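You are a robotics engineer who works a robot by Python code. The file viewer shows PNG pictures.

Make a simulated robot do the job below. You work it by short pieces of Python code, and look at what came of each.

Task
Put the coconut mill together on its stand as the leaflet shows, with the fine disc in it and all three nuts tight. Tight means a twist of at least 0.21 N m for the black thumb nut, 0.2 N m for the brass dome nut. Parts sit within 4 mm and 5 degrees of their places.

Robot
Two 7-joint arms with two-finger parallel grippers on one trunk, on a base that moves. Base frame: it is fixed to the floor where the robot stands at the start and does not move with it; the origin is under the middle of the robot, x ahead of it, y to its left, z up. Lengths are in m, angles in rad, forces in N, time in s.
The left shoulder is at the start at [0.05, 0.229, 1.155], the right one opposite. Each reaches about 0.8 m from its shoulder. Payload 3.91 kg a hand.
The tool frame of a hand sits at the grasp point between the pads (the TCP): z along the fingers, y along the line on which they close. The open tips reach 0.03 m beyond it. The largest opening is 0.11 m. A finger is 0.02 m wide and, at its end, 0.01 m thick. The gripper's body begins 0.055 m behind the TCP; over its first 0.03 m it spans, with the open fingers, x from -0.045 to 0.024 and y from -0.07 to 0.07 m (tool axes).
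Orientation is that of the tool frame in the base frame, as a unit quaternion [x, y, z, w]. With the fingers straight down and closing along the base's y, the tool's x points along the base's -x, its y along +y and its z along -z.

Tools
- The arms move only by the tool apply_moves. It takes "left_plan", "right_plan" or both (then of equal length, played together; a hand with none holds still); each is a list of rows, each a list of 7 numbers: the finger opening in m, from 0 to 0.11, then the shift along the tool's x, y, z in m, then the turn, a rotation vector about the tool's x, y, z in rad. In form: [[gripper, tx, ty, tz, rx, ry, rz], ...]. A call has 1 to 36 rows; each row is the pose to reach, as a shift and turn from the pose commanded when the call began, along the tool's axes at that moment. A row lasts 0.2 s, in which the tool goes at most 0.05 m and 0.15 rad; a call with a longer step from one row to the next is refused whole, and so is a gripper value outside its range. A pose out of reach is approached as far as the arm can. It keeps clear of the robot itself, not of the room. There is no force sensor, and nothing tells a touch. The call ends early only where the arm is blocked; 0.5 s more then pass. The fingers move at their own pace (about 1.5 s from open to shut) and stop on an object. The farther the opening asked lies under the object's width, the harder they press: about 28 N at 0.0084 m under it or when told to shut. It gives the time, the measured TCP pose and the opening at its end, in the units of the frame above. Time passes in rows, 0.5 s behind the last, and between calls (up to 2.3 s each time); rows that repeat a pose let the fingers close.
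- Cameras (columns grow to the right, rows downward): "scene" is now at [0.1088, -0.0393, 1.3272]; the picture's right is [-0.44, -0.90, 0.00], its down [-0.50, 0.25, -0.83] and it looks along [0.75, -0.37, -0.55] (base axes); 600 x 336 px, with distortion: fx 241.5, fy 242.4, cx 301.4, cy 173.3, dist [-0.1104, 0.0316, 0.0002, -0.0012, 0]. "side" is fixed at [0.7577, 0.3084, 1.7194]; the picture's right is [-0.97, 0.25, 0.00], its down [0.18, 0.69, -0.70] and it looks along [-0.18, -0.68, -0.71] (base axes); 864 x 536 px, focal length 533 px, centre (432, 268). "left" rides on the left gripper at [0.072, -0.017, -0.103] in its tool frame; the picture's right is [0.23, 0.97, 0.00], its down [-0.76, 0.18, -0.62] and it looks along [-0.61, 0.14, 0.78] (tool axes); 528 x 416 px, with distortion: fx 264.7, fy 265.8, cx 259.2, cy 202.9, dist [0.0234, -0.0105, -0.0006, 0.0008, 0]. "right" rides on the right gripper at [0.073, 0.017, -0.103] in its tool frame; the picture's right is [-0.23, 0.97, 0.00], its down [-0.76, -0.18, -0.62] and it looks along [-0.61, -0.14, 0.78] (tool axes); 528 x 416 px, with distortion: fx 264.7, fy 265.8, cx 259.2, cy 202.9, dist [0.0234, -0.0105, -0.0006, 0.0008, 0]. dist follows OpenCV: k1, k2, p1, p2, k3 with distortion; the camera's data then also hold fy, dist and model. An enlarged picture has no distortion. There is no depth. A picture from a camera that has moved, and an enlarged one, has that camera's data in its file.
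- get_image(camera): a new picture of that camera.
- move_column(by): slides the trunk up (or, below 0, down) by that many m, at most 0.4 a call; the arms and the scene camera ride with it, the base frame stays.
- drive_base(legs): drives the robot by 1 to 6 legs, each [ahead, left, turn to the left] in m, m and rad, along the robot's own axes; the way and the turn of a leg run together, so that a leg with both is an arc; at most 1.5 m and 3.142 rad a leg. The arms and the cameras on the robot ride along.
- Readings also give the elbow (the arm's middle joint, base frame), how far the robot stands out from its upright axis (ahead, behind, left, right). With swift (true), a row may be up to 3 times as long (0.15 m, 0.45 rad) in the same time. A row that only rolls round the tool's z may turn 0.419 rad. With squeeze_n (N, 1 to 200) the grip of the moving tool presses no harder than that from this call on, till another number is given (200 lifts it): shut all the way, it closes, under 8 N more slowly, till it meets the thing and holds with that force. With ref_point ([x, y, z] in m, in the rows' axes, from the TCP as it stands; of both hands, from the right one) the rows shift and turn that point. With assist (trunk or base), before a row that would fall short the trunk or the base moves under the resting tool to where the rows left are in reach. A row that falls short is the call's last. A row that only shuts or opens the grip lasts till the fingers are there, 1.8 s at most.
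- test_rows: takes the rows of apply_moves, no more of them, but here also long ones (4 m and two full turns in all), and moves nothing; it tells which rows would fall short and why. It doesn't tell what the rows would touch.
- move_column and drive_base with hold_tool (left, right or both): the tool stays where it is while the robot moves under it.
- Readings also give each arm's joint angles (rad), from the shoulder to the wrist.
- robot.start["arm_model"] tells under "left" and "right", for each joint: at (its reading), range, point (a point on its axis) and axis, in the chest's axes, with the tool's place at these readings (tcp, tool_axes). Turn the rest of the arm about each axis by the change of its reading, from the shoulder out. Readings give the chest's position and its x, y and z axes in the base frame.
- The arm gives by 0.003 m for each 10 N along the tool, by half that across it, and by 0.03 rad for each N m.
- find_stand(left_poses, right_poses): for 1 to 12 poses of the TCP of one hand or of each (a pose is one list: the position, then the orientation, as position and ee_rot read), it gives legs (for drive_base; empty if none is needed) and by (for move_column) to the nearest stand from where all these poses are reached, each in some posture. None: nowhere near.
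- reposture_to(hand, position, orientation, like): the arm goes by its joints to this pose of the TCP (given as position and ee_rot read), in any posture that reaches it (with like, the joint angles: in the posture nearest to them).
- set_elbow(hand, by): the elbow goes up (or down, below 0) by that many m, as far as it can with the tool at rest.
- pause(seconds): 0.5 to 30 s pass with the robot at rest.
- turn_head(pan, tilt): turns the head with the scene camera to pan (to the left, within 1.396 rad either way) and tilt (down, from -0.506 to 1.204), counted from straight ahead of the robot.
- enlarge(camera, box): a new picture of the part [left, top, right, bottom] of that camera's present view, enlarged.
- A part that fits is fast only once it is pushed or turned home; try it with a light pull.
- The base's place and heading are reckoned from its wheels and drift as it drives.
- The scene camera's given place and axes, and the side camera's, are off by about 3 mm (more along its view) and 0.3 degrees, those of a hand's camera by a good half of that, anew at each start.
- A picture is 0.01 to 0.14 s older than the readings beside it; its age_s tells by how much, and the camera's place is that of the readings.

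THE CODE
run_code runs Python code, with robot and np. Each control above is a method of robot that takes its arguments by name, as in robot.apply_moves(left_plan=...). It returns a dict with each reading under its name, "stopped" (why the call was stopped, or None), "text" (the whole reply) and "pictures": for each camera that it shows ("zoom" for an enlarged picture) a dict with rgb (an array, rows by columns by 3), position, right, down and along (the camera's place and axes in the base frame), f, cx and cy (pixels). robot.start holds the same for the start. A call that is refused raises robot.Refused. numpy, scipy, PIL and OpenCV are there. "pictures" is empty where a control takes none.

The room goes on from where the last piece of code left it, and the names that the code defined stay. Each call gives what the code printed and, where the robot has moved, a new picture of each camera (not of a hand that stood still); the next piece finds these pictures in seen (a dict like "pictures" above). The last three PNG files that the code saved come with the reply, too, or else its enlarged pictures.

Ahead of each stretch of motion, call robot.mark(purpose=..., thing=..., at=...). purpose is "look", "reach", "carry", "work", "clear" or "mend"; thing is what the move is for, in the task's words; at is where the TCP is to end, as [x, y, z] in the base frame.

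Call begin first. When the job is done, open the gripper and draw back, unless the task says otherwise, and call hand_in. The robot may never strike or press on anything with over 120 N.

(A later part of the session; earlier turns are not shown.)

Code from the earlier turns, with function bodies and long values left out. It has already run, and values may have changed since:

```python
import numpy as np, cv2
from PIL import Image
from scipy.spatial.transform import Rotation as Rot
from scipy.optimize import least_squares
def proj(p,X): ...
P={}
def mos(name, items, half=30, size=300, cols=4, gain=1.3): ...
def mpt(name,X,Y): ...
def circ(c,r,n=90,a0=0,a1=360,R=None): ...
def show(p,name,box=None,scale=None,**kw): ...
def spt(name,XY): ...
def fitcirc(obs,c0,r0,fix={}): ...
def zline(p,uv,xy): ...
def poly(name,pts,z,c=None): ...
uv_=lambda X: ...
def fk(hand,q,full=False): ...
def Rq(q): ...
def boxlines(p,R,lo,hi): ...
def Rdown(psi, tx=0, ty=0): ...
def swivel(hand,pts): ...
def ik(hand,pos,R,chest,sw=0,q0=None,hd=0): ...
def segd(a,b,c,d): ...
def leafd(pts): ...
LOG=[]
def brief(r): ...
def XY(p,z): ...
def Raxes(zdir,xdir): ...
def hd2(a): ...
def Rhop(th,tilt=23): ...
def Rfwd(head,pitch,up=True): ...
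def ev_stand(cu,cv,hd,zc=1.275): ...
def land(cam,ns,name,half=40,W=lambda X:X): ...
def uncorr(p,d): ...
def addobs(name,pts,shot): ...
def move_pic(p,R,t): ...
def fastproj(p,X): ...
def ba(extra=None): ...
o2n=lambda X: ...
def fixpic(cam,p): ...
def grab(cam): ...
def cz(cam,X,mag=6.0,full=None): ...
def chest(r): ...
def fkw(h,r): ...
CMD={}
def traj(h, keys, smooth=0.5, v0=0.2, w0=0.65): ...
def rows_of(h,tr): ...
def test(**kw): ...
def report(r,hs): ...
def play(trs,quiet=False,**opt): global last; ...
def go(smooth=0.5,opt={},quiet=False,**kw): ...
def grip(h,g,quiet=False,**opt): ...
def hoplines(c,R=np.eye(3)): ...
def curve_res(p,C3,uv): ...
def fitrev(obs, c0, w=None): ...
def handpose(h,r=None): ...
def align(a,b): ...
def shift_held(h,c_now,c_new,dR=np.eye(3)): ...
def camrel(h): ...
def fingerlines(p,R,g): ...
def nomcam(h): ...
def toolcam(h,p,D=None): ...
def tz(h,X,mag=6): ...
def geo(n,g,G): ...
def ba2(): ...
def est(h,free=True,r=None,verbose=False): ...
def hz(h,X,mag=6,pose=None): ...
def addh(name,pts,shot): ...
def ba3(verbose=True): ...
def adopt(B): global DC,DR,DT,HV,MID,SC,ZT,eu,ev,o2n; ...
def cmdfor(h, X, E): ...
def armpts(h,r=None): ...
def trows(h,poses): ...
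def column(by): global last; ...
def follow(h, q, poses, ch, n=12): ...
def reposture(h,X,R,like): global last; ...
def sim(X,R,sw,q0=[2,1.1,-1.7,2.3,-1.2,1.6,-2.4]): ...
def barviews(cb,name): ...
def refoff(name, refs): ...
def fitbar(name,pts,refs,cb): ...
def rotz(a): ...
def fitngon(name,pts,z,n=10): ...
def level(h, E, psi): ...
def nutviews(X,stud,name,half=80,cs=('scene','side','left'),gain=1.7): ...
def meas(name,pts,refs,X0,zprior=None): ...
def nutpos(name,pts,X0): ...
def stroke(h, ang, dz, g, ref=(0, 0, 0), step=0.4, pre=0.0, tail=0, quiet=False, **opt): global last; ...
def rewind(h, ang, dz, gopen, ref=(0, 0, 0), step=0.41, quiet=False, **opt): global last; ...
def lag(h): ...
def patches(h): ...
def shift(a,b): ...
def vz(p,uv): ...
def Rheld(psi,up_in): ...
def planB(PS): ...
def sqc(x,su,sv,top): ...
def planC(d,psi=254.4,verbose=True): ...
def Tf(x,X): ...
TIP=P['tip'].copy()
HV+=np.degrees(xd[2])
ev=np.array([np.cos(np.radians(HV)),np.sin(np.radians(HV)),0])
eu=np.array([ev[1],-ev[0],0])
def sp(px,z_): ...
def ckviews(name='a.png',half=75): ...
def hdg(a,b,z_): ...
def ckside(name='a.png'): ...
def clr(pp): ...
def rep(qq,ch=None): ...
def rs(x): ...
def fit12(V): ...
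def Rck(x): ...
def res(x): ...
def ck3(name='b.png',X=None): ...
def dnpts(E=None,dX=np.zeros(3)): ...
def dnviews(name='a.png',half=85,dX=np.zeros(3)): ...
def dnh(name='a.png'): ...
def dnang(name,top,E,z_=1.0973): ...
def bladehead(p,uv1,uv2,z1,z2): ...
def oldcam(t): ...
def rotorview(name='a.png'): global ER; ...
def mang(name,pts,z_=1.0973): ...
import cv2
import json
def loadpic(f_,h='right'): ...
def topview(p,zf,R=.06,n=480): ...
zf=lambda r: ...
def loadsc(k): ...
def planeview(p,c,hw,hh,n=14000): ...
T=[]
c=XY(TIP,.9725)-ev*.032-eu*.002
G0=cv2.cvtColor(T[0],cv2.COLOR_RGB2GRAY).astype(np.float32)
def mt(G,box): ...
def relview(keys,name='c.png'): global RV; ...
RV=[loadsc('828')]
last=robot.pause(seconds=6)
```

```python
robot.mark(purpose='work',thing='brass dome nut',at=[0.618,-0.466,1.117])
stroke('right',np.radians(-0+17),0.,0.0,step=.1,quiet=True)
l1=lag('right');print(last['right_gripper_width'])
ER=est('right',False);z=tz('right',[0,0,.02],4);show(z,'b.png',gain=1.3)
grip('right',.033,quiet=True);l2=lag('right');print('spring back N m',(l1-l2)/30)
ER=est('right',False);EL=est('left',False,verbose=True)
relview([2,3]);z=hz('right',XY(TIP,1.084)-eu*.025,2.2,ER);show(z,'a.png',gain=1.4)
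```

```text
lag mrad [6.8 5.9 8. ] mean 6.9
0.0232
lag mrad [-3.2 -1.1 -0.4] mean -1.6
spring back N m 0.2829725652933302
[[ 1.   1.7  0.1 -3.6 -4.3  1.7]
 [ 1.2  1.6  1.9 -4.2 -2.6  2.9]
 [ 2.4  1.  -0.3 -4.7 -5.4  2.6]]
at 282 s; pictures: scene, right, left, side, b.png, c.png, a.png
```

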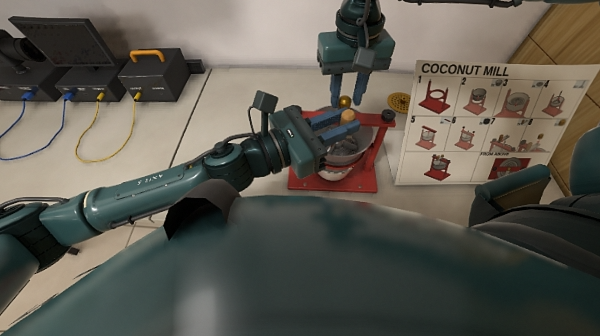

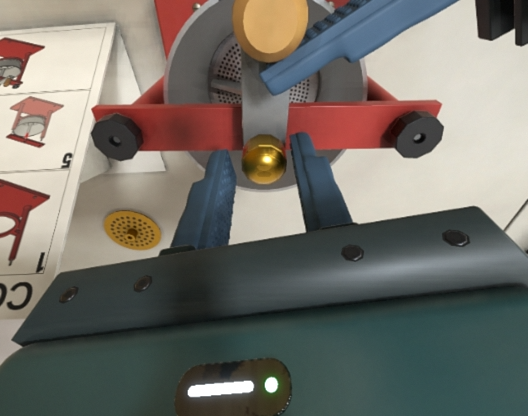

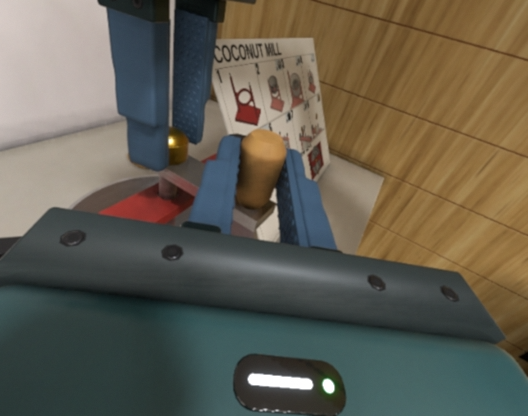

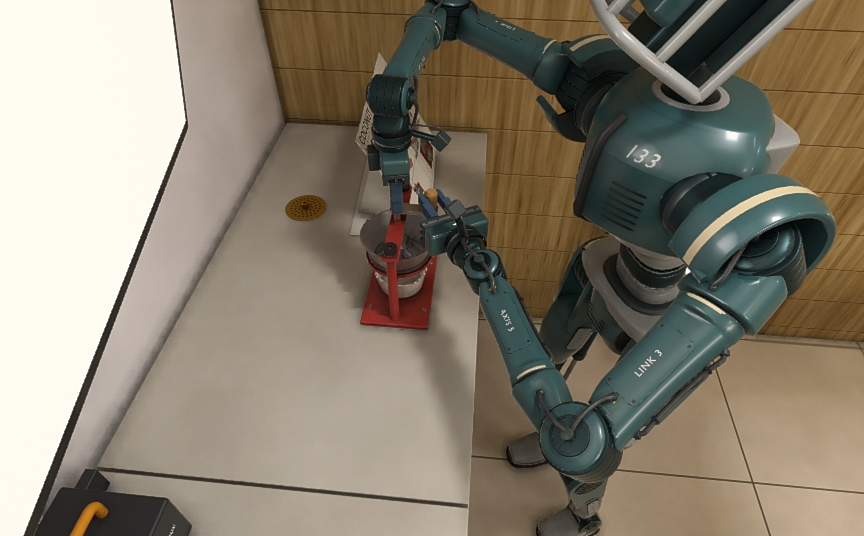

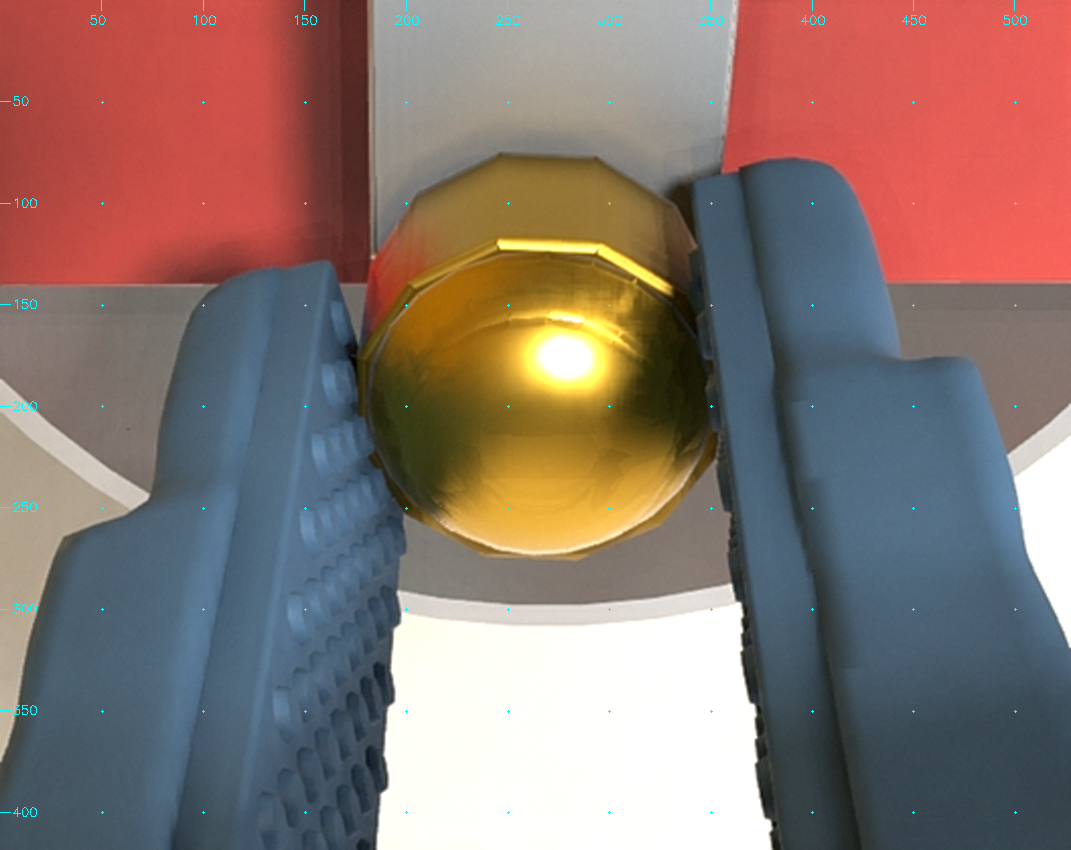

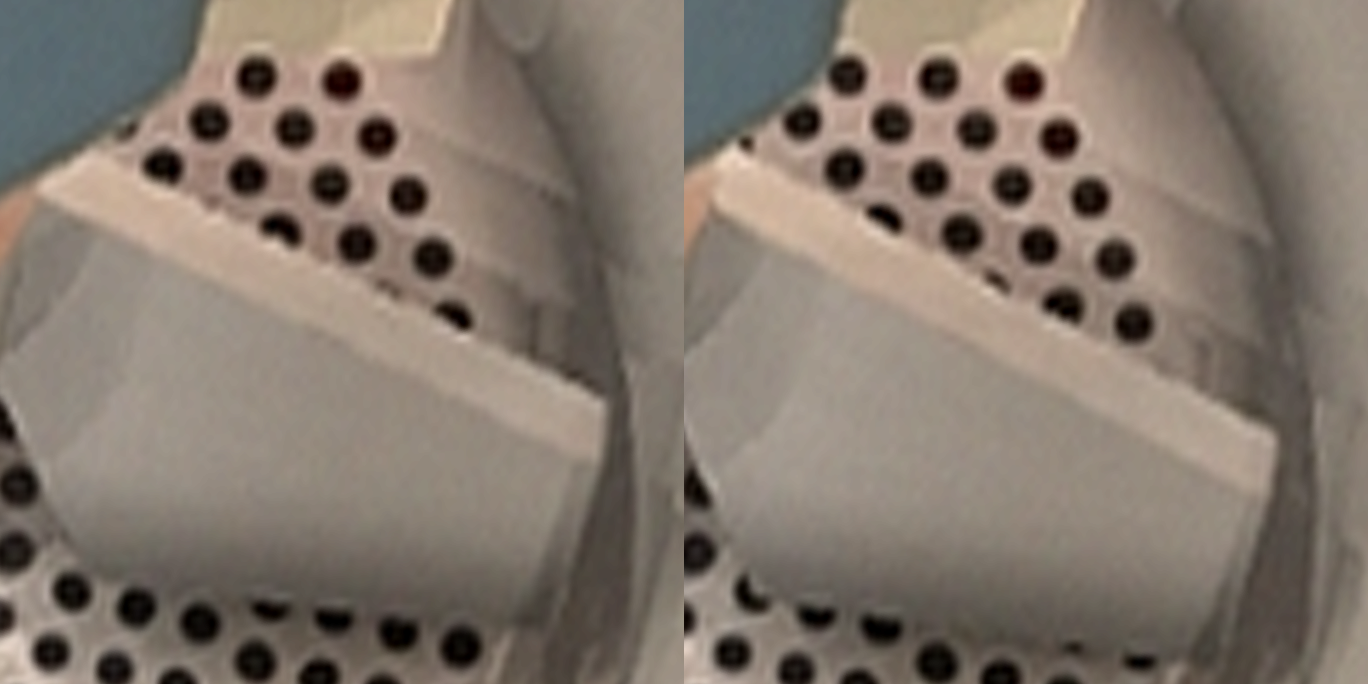

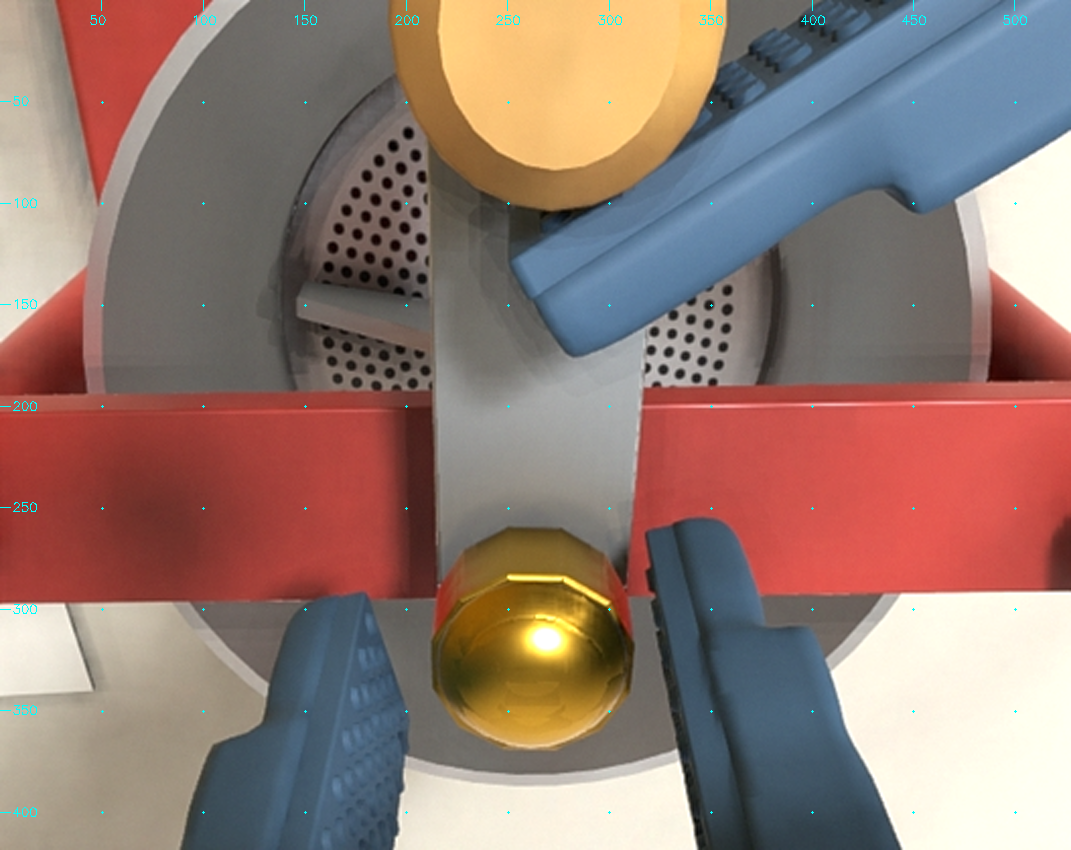

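```python
pr,Rr=CMD['right']
kr=[dict(p=pr+[0,0,.065],g=.033,v=.15),dict(p=[.57,-.60,1.23],g=.06,v=.18)]
dR=Rot.from_euler('z',3.7,degrees=True).as_matrix();p_,R_=shift_held('left',TIP,TIP,dR)
kl=[dict(t=.5),dict(p=p_,R=R_,t=.5)]
test(right=kr,left=kl)
robot.mark(purpose='clear',thing='brass dome nut',at=[.57,-.60,1.23])
go(right=kr,left=kl)
EL=est('left',False,verbose=True);ER=est('right')
relview([3,4])
```

```text
9 rows: every row is in reach
right t 284.9 pos [ 0.5699 -0.5997  1.2299] read-cmd mm [-0.1  0.3 -0.1] fk-cmd [-0.1  0.2  1.5] rot mrad [-2.8 -0.6 -3.2] fkrot [-4.4 -1.2 -3.4] 
   grip 0.0599 q [ 2.15   1.279 -1.724  1.995 -1.253  1.871 -2.253] elbow [ 0.3494 -0.7837  1.3289] chest [ 0.2049 -0.2606  1.2714]
left t 284.9 pos [ 0.5511 -0.4279  1.1071] read-cmd mm [1.1 1.1 0. ] fk-cmd [1.4 2.  1.8] rot mrad [-2.6 -3.3 -1.4] fkrot [-3.2 -2.1 -0.6] 
   grip 0.0227 q [ 0.916  0.351 -1.492  1.984 -0.265 -0.257 -1.944] elbow [0.4911 0.0566 1.0886] chest [ 0.2049 -0.2606  1.2714]
[[ 1.1  1.1  0.  -2.6 -3.3 -1.4]
 [ 1.4  2.   1.8 -3.2 -2.1 -0.6]
 [ 2.3  2.3 -0.2 -1.1 -4.9 -1.9]]
at 285 s; pictures: scene, right, left, side, c.png
```

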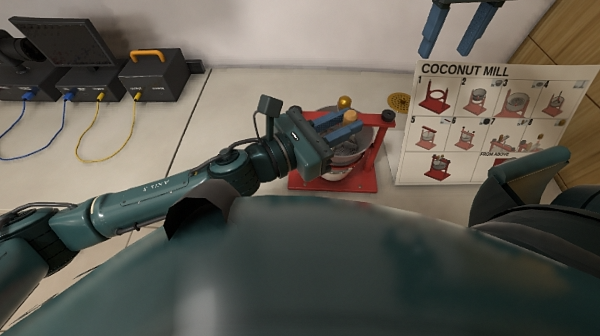

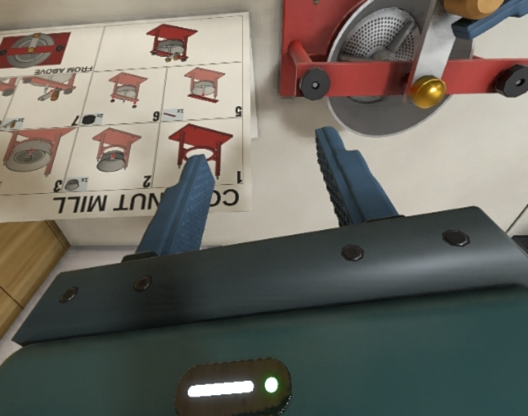

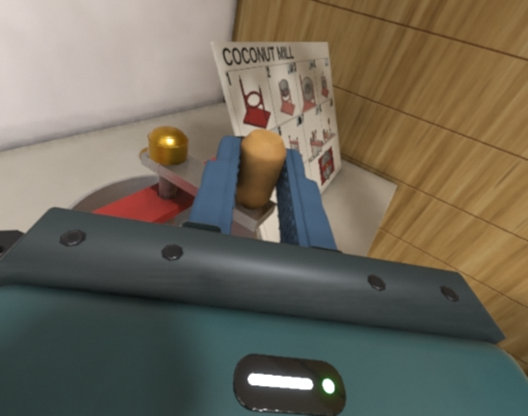

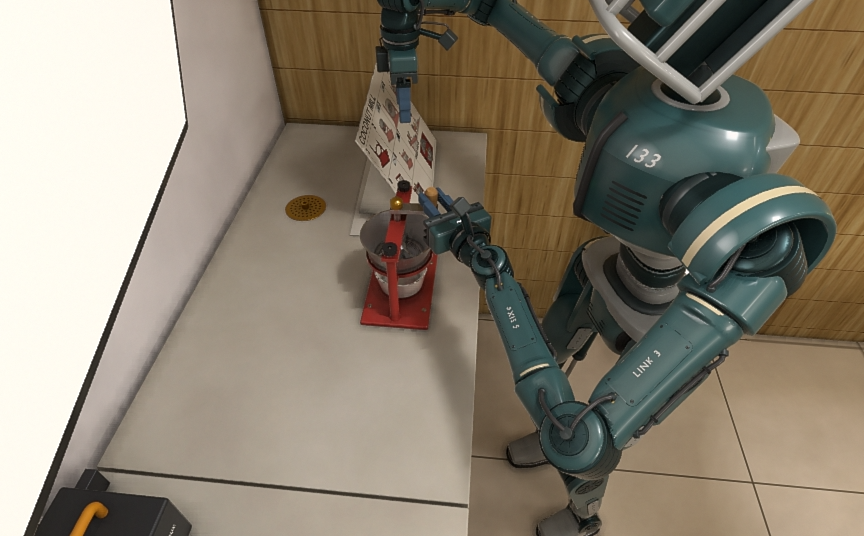

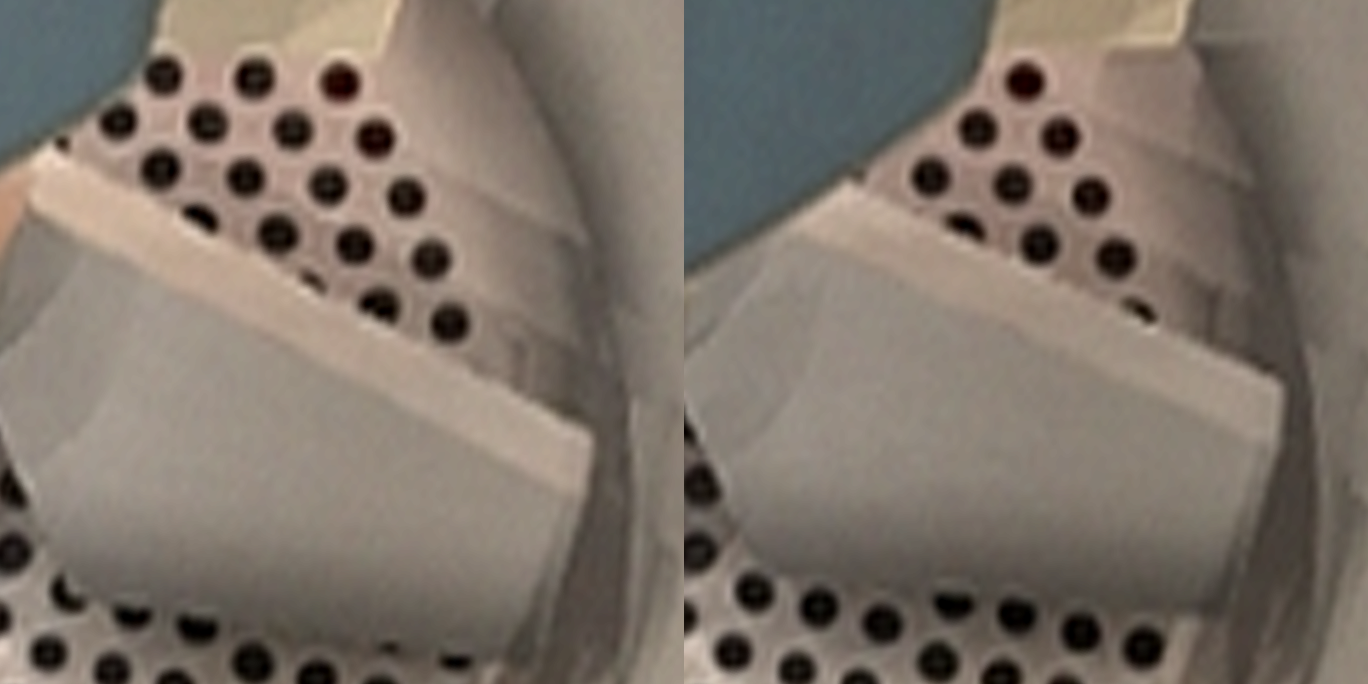

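```python
pl,Rl=CMD['left']
robot.mark(purpose='clear',thing='crank',at=[.54,-.22,1.14])
grip('left',.044,quiet=True)
go(left=[dict(p=pl-Rl[:,2]*.06,g=.044,v=.12),dict(p=[.54,-.22,1.14],g=.06,v=.18)])
EL=est('left');ER=est('right')
relview([4,5])
Q=XY(TIP,1.03)
z=cz('scene',Q,3.2);show(z,'a.png',gain=1.5)
z=cz('side',XY(TIP,1.05),4);z2=hz('left',XY(TIP,1.05),2.2,EL)
mos('b.png',[('side',z,proj(z,XY(TIP,1.04))),('left',z2,proj(z2,XY(TIP,1.04)))],half=205,size=700,cols=2,gain=1.4)
```

```text
left t 288.1 pos [ 0.5407 -0.2204  1.1406] read-cmd mm [ 0.7 -0.4  0.6] fk-cmd [1.8 1.1 2.4] rot mrad [ 0.2 -2.   1.4] fkrot [ 0.5 -4.   3. ] 
   grip 0.0596 q [ 0.773  1.1   -1.23   2.342 -0.255  0.148 -1.834] elbow [0.3668 0.2345 1.1639] chest [ 0.205  -0.2609  1.2714]
at 288 s; pictures: scene, left, side, c.png, a.png, b.png
```

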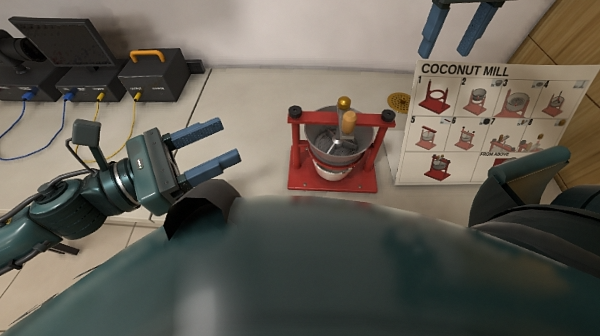

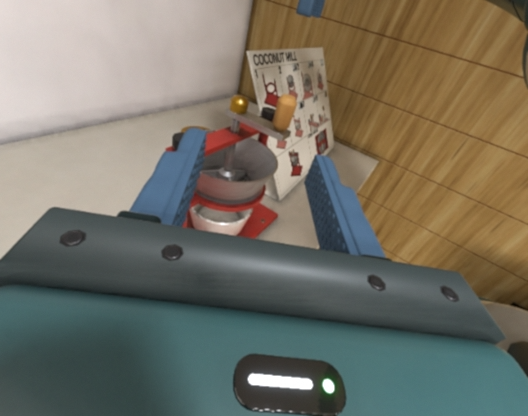

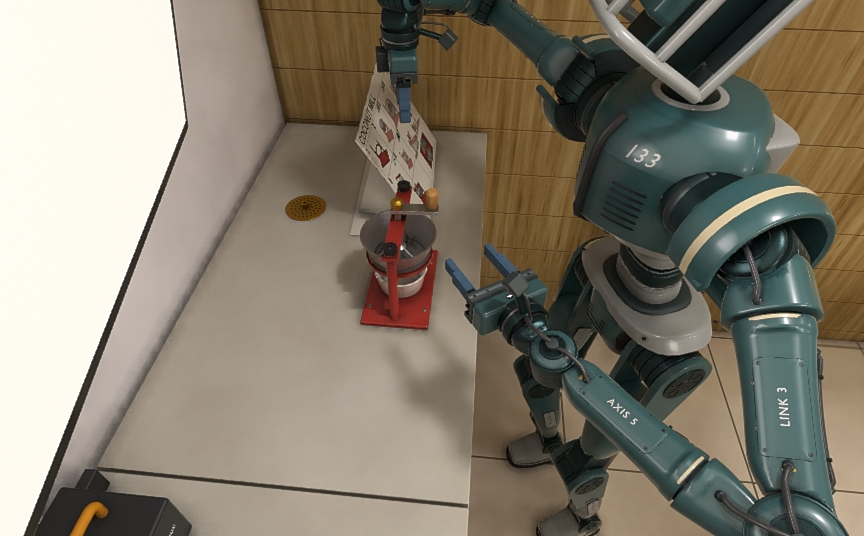

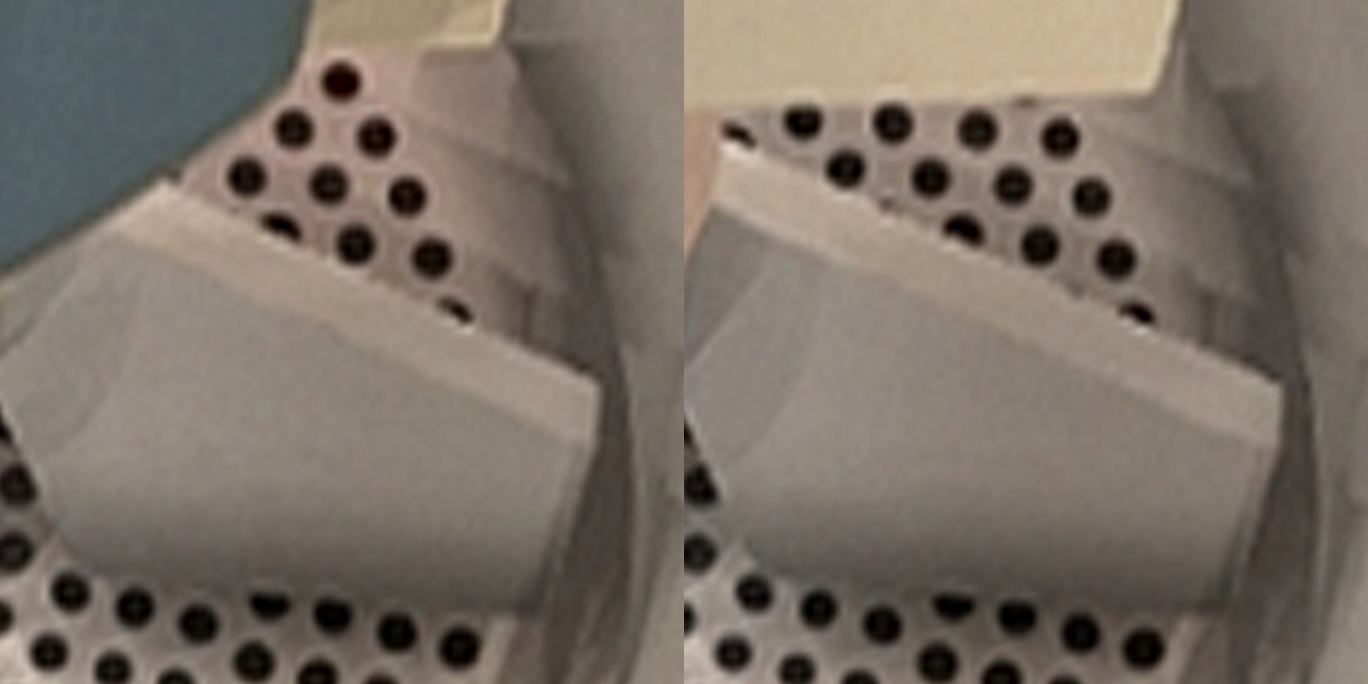

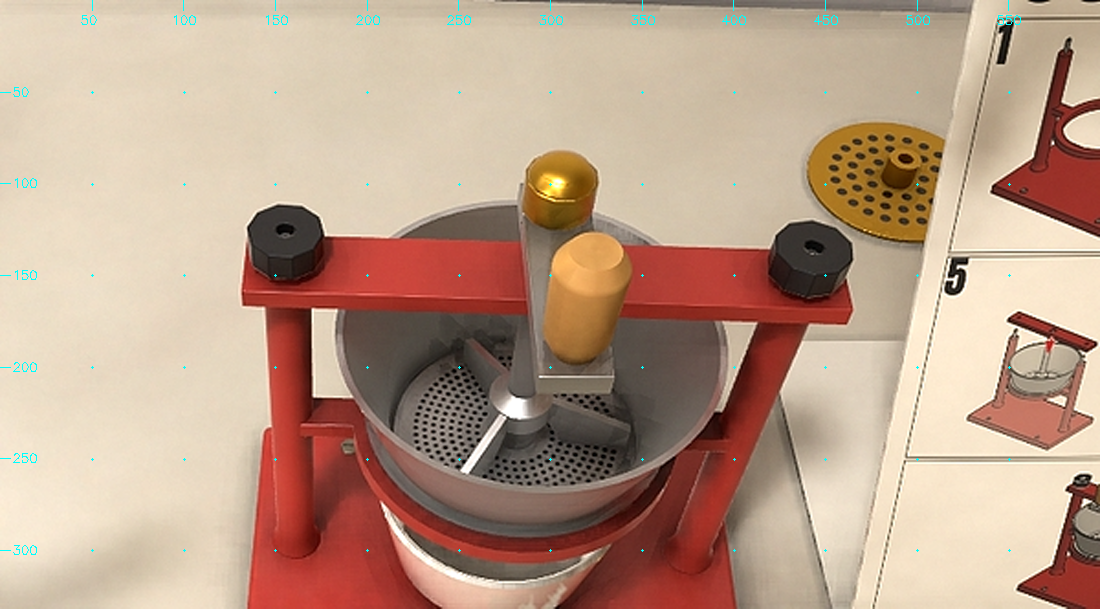

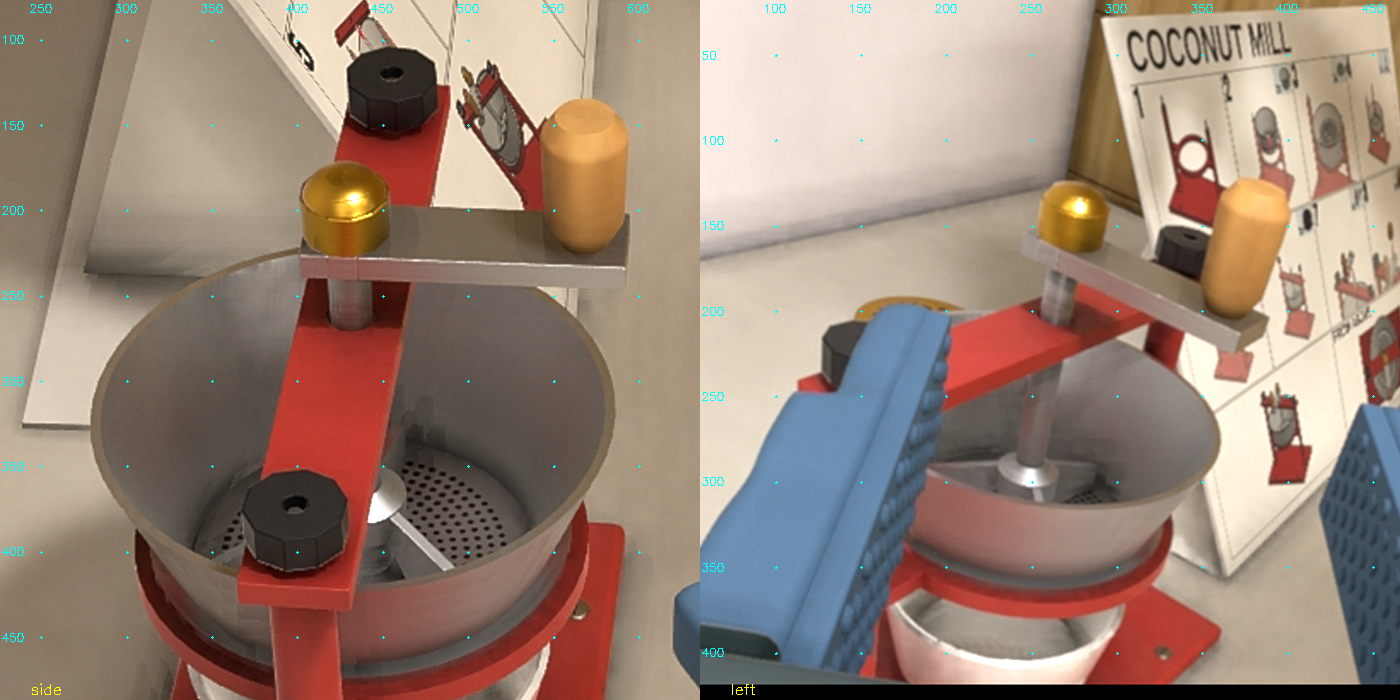

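```python
Q=np.r_[TIP[:2],1.095]-eu*.035
z=cz('side',Q);z2=hz('left',Q,3.5,EL);z3=cz('scene',Q);z4=hz('right',Q,3,ER)
mos('b.png',[('side',z,proj(z,Q),[]),('left',z2,proj(z2,Q),[]),('scene',z3,proj(z3,Q),[]),('right',z4,proj(z4,Q),[])],half=162,size=700,cols=2,gain=1.4)
```

```text
at 288 s; pictures: b.png
```

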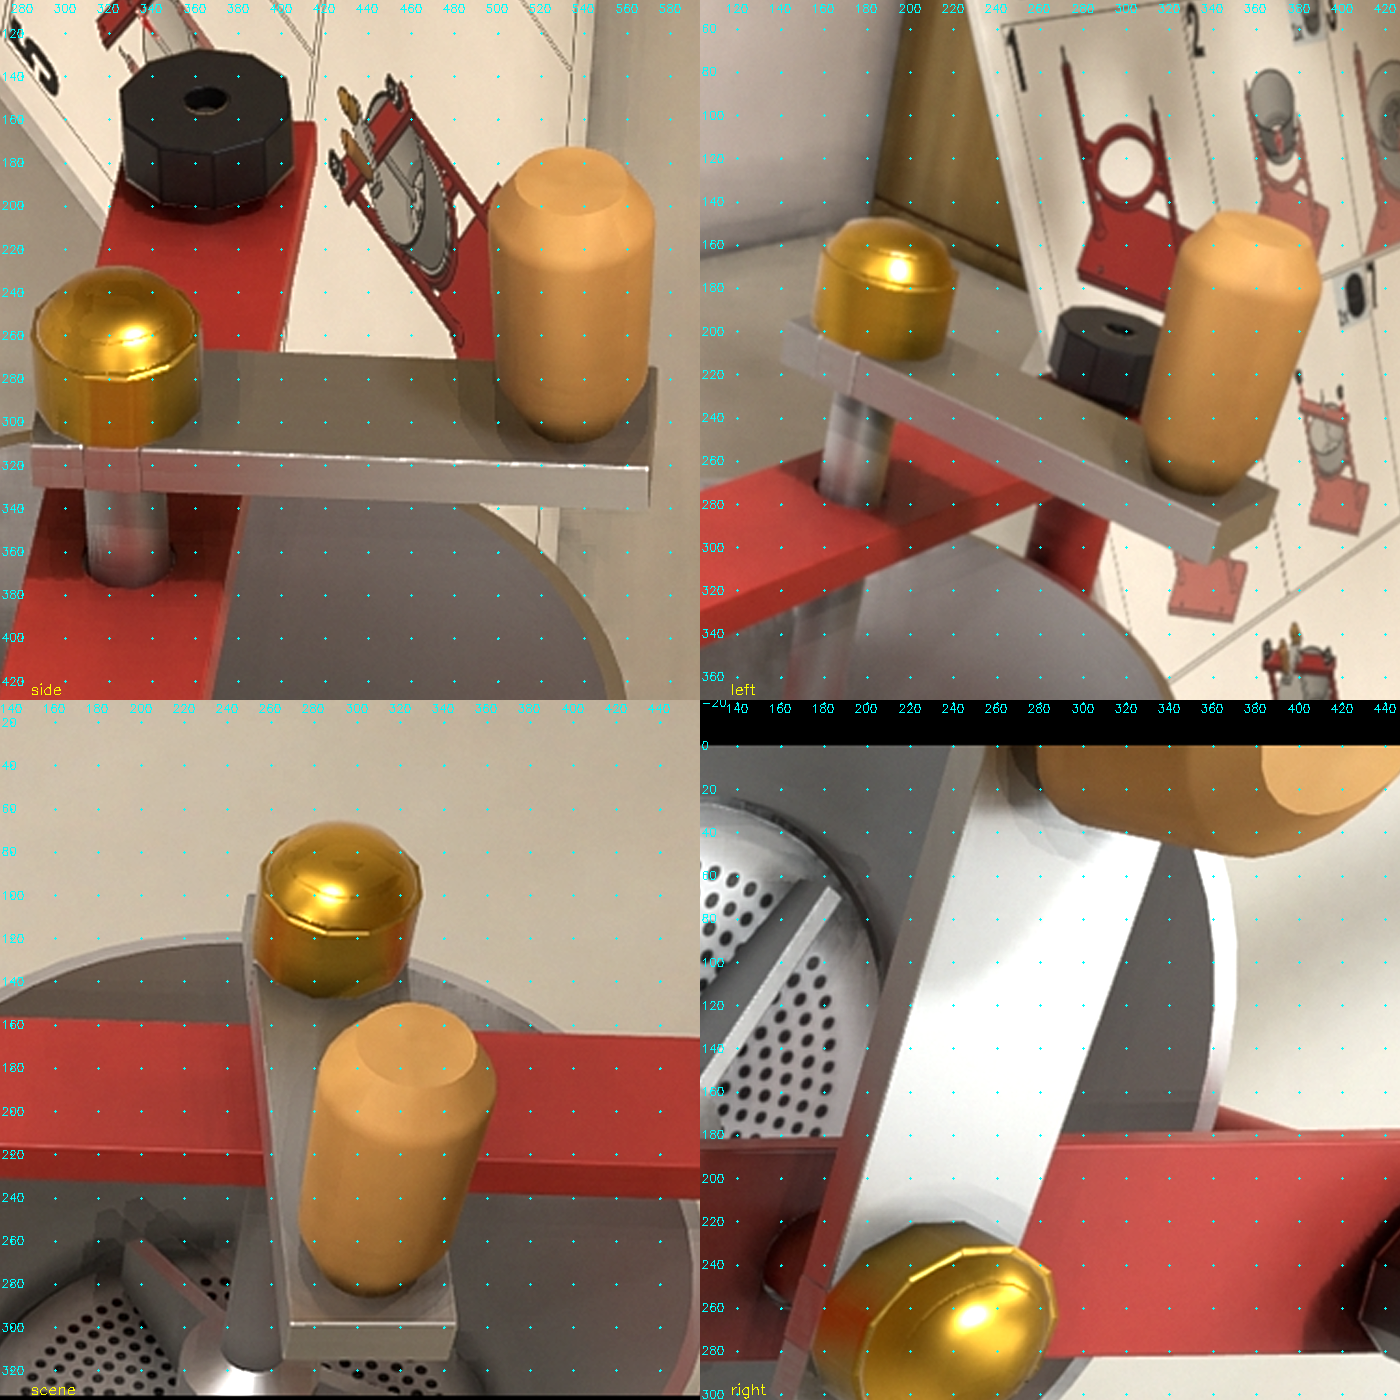

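```python
obs=[((571,181),[.0655,0,None]),((648,468),[.0777,-.0119,0]),((649,505),[.0777,-.0119,-.008]),((657,367),[.0777,.0119,0]),((31,446),[-.0119,-.0119,0]),((139,449),[.004,-.0119,0]),
((1259,231),[.0655,0,None]),((1219,520),[.0777,-.0119,0]),((1208,562),[.0777,-.0119,-.008]),((1279,490),[.0777,.0119,0]),((857,353),[.004,-.0119,0]),((784,321),[-.0119,-.0119,0]),
((416,1045),[.0655,0,None]),((289,1323),[.0777,-.0119,0]),((456,1323),[.0777,.0119,0]),((247,894),[-.0119,-.0119,0])]
O=[(mpt('b.png',*q_),m) for q_,m in obs]
def res(x):
    r=[]
    for (l,p,uv),m in O:
        m=np.array([m[0]+(x[7] if m[2] is None else 0),m[1],x[6] if m[2] is None else m[2]]);X=x[:3]+Rck(x)@m
        o={'scene':x[8:10],'side':x[10:12],'left':x[12:14]}[l]
        r.append(((proj(p,X)-uv)*np.linalg.norm(X-p['position'])/p['f']+o)/.0002)
    return np.r_[np.concatenate(r),x[8:12]/.0003,x[12:14]/.001]
s=least_squares(res,np.r_[TIP[:2],1.085,162,0,0,.042,0,np.zeros(6)],x_scale=np.r_[[1e-3]*3,1,1,1,[1e-3]*8]);print(np.round(s.x,4),np.abs(s.fun).max(),'front =',HV+90)
for n in('nutL','nutR'):
    z=cz('side',P[n]);print(n)
it=[(n,cz('side',P[n]),None) for n in('nutL','nutR')]
mos('a.png',[(n,z,proj(z,P[n]),proj(z,[P[n]])) for n,z,_ in it],half=60,size=480,cols=2,gain=2)
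```

```text
[  0.6172  -0.4641   1.0842 161.978   -0.4526  -0.7966   0.0412   0.0003   0.0002  -0.0001   0.0001   0.0001  -0.0008  -0.0005] 3.3191349994028982 front = 159.80892497966602
nutL
nutR
at 288 s; pictures: a.png
```

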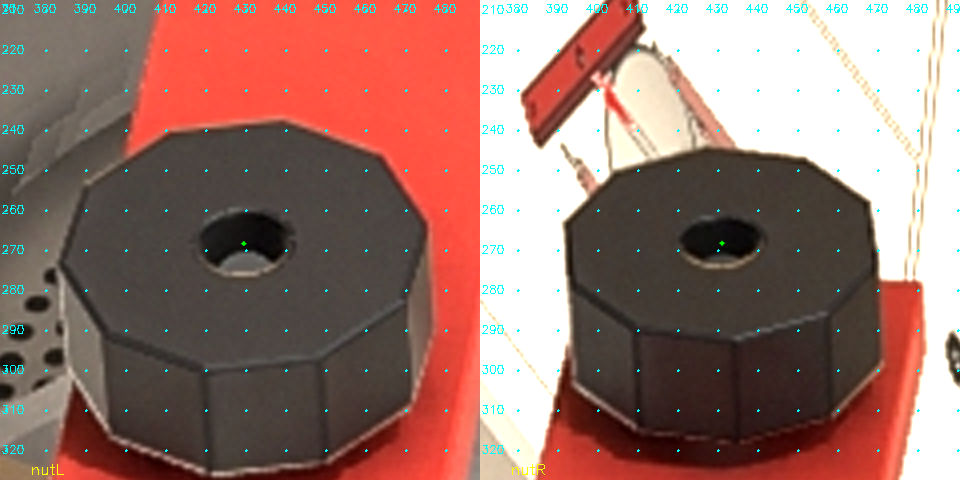

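Request:
hand_in()

```text
Handed in.
```

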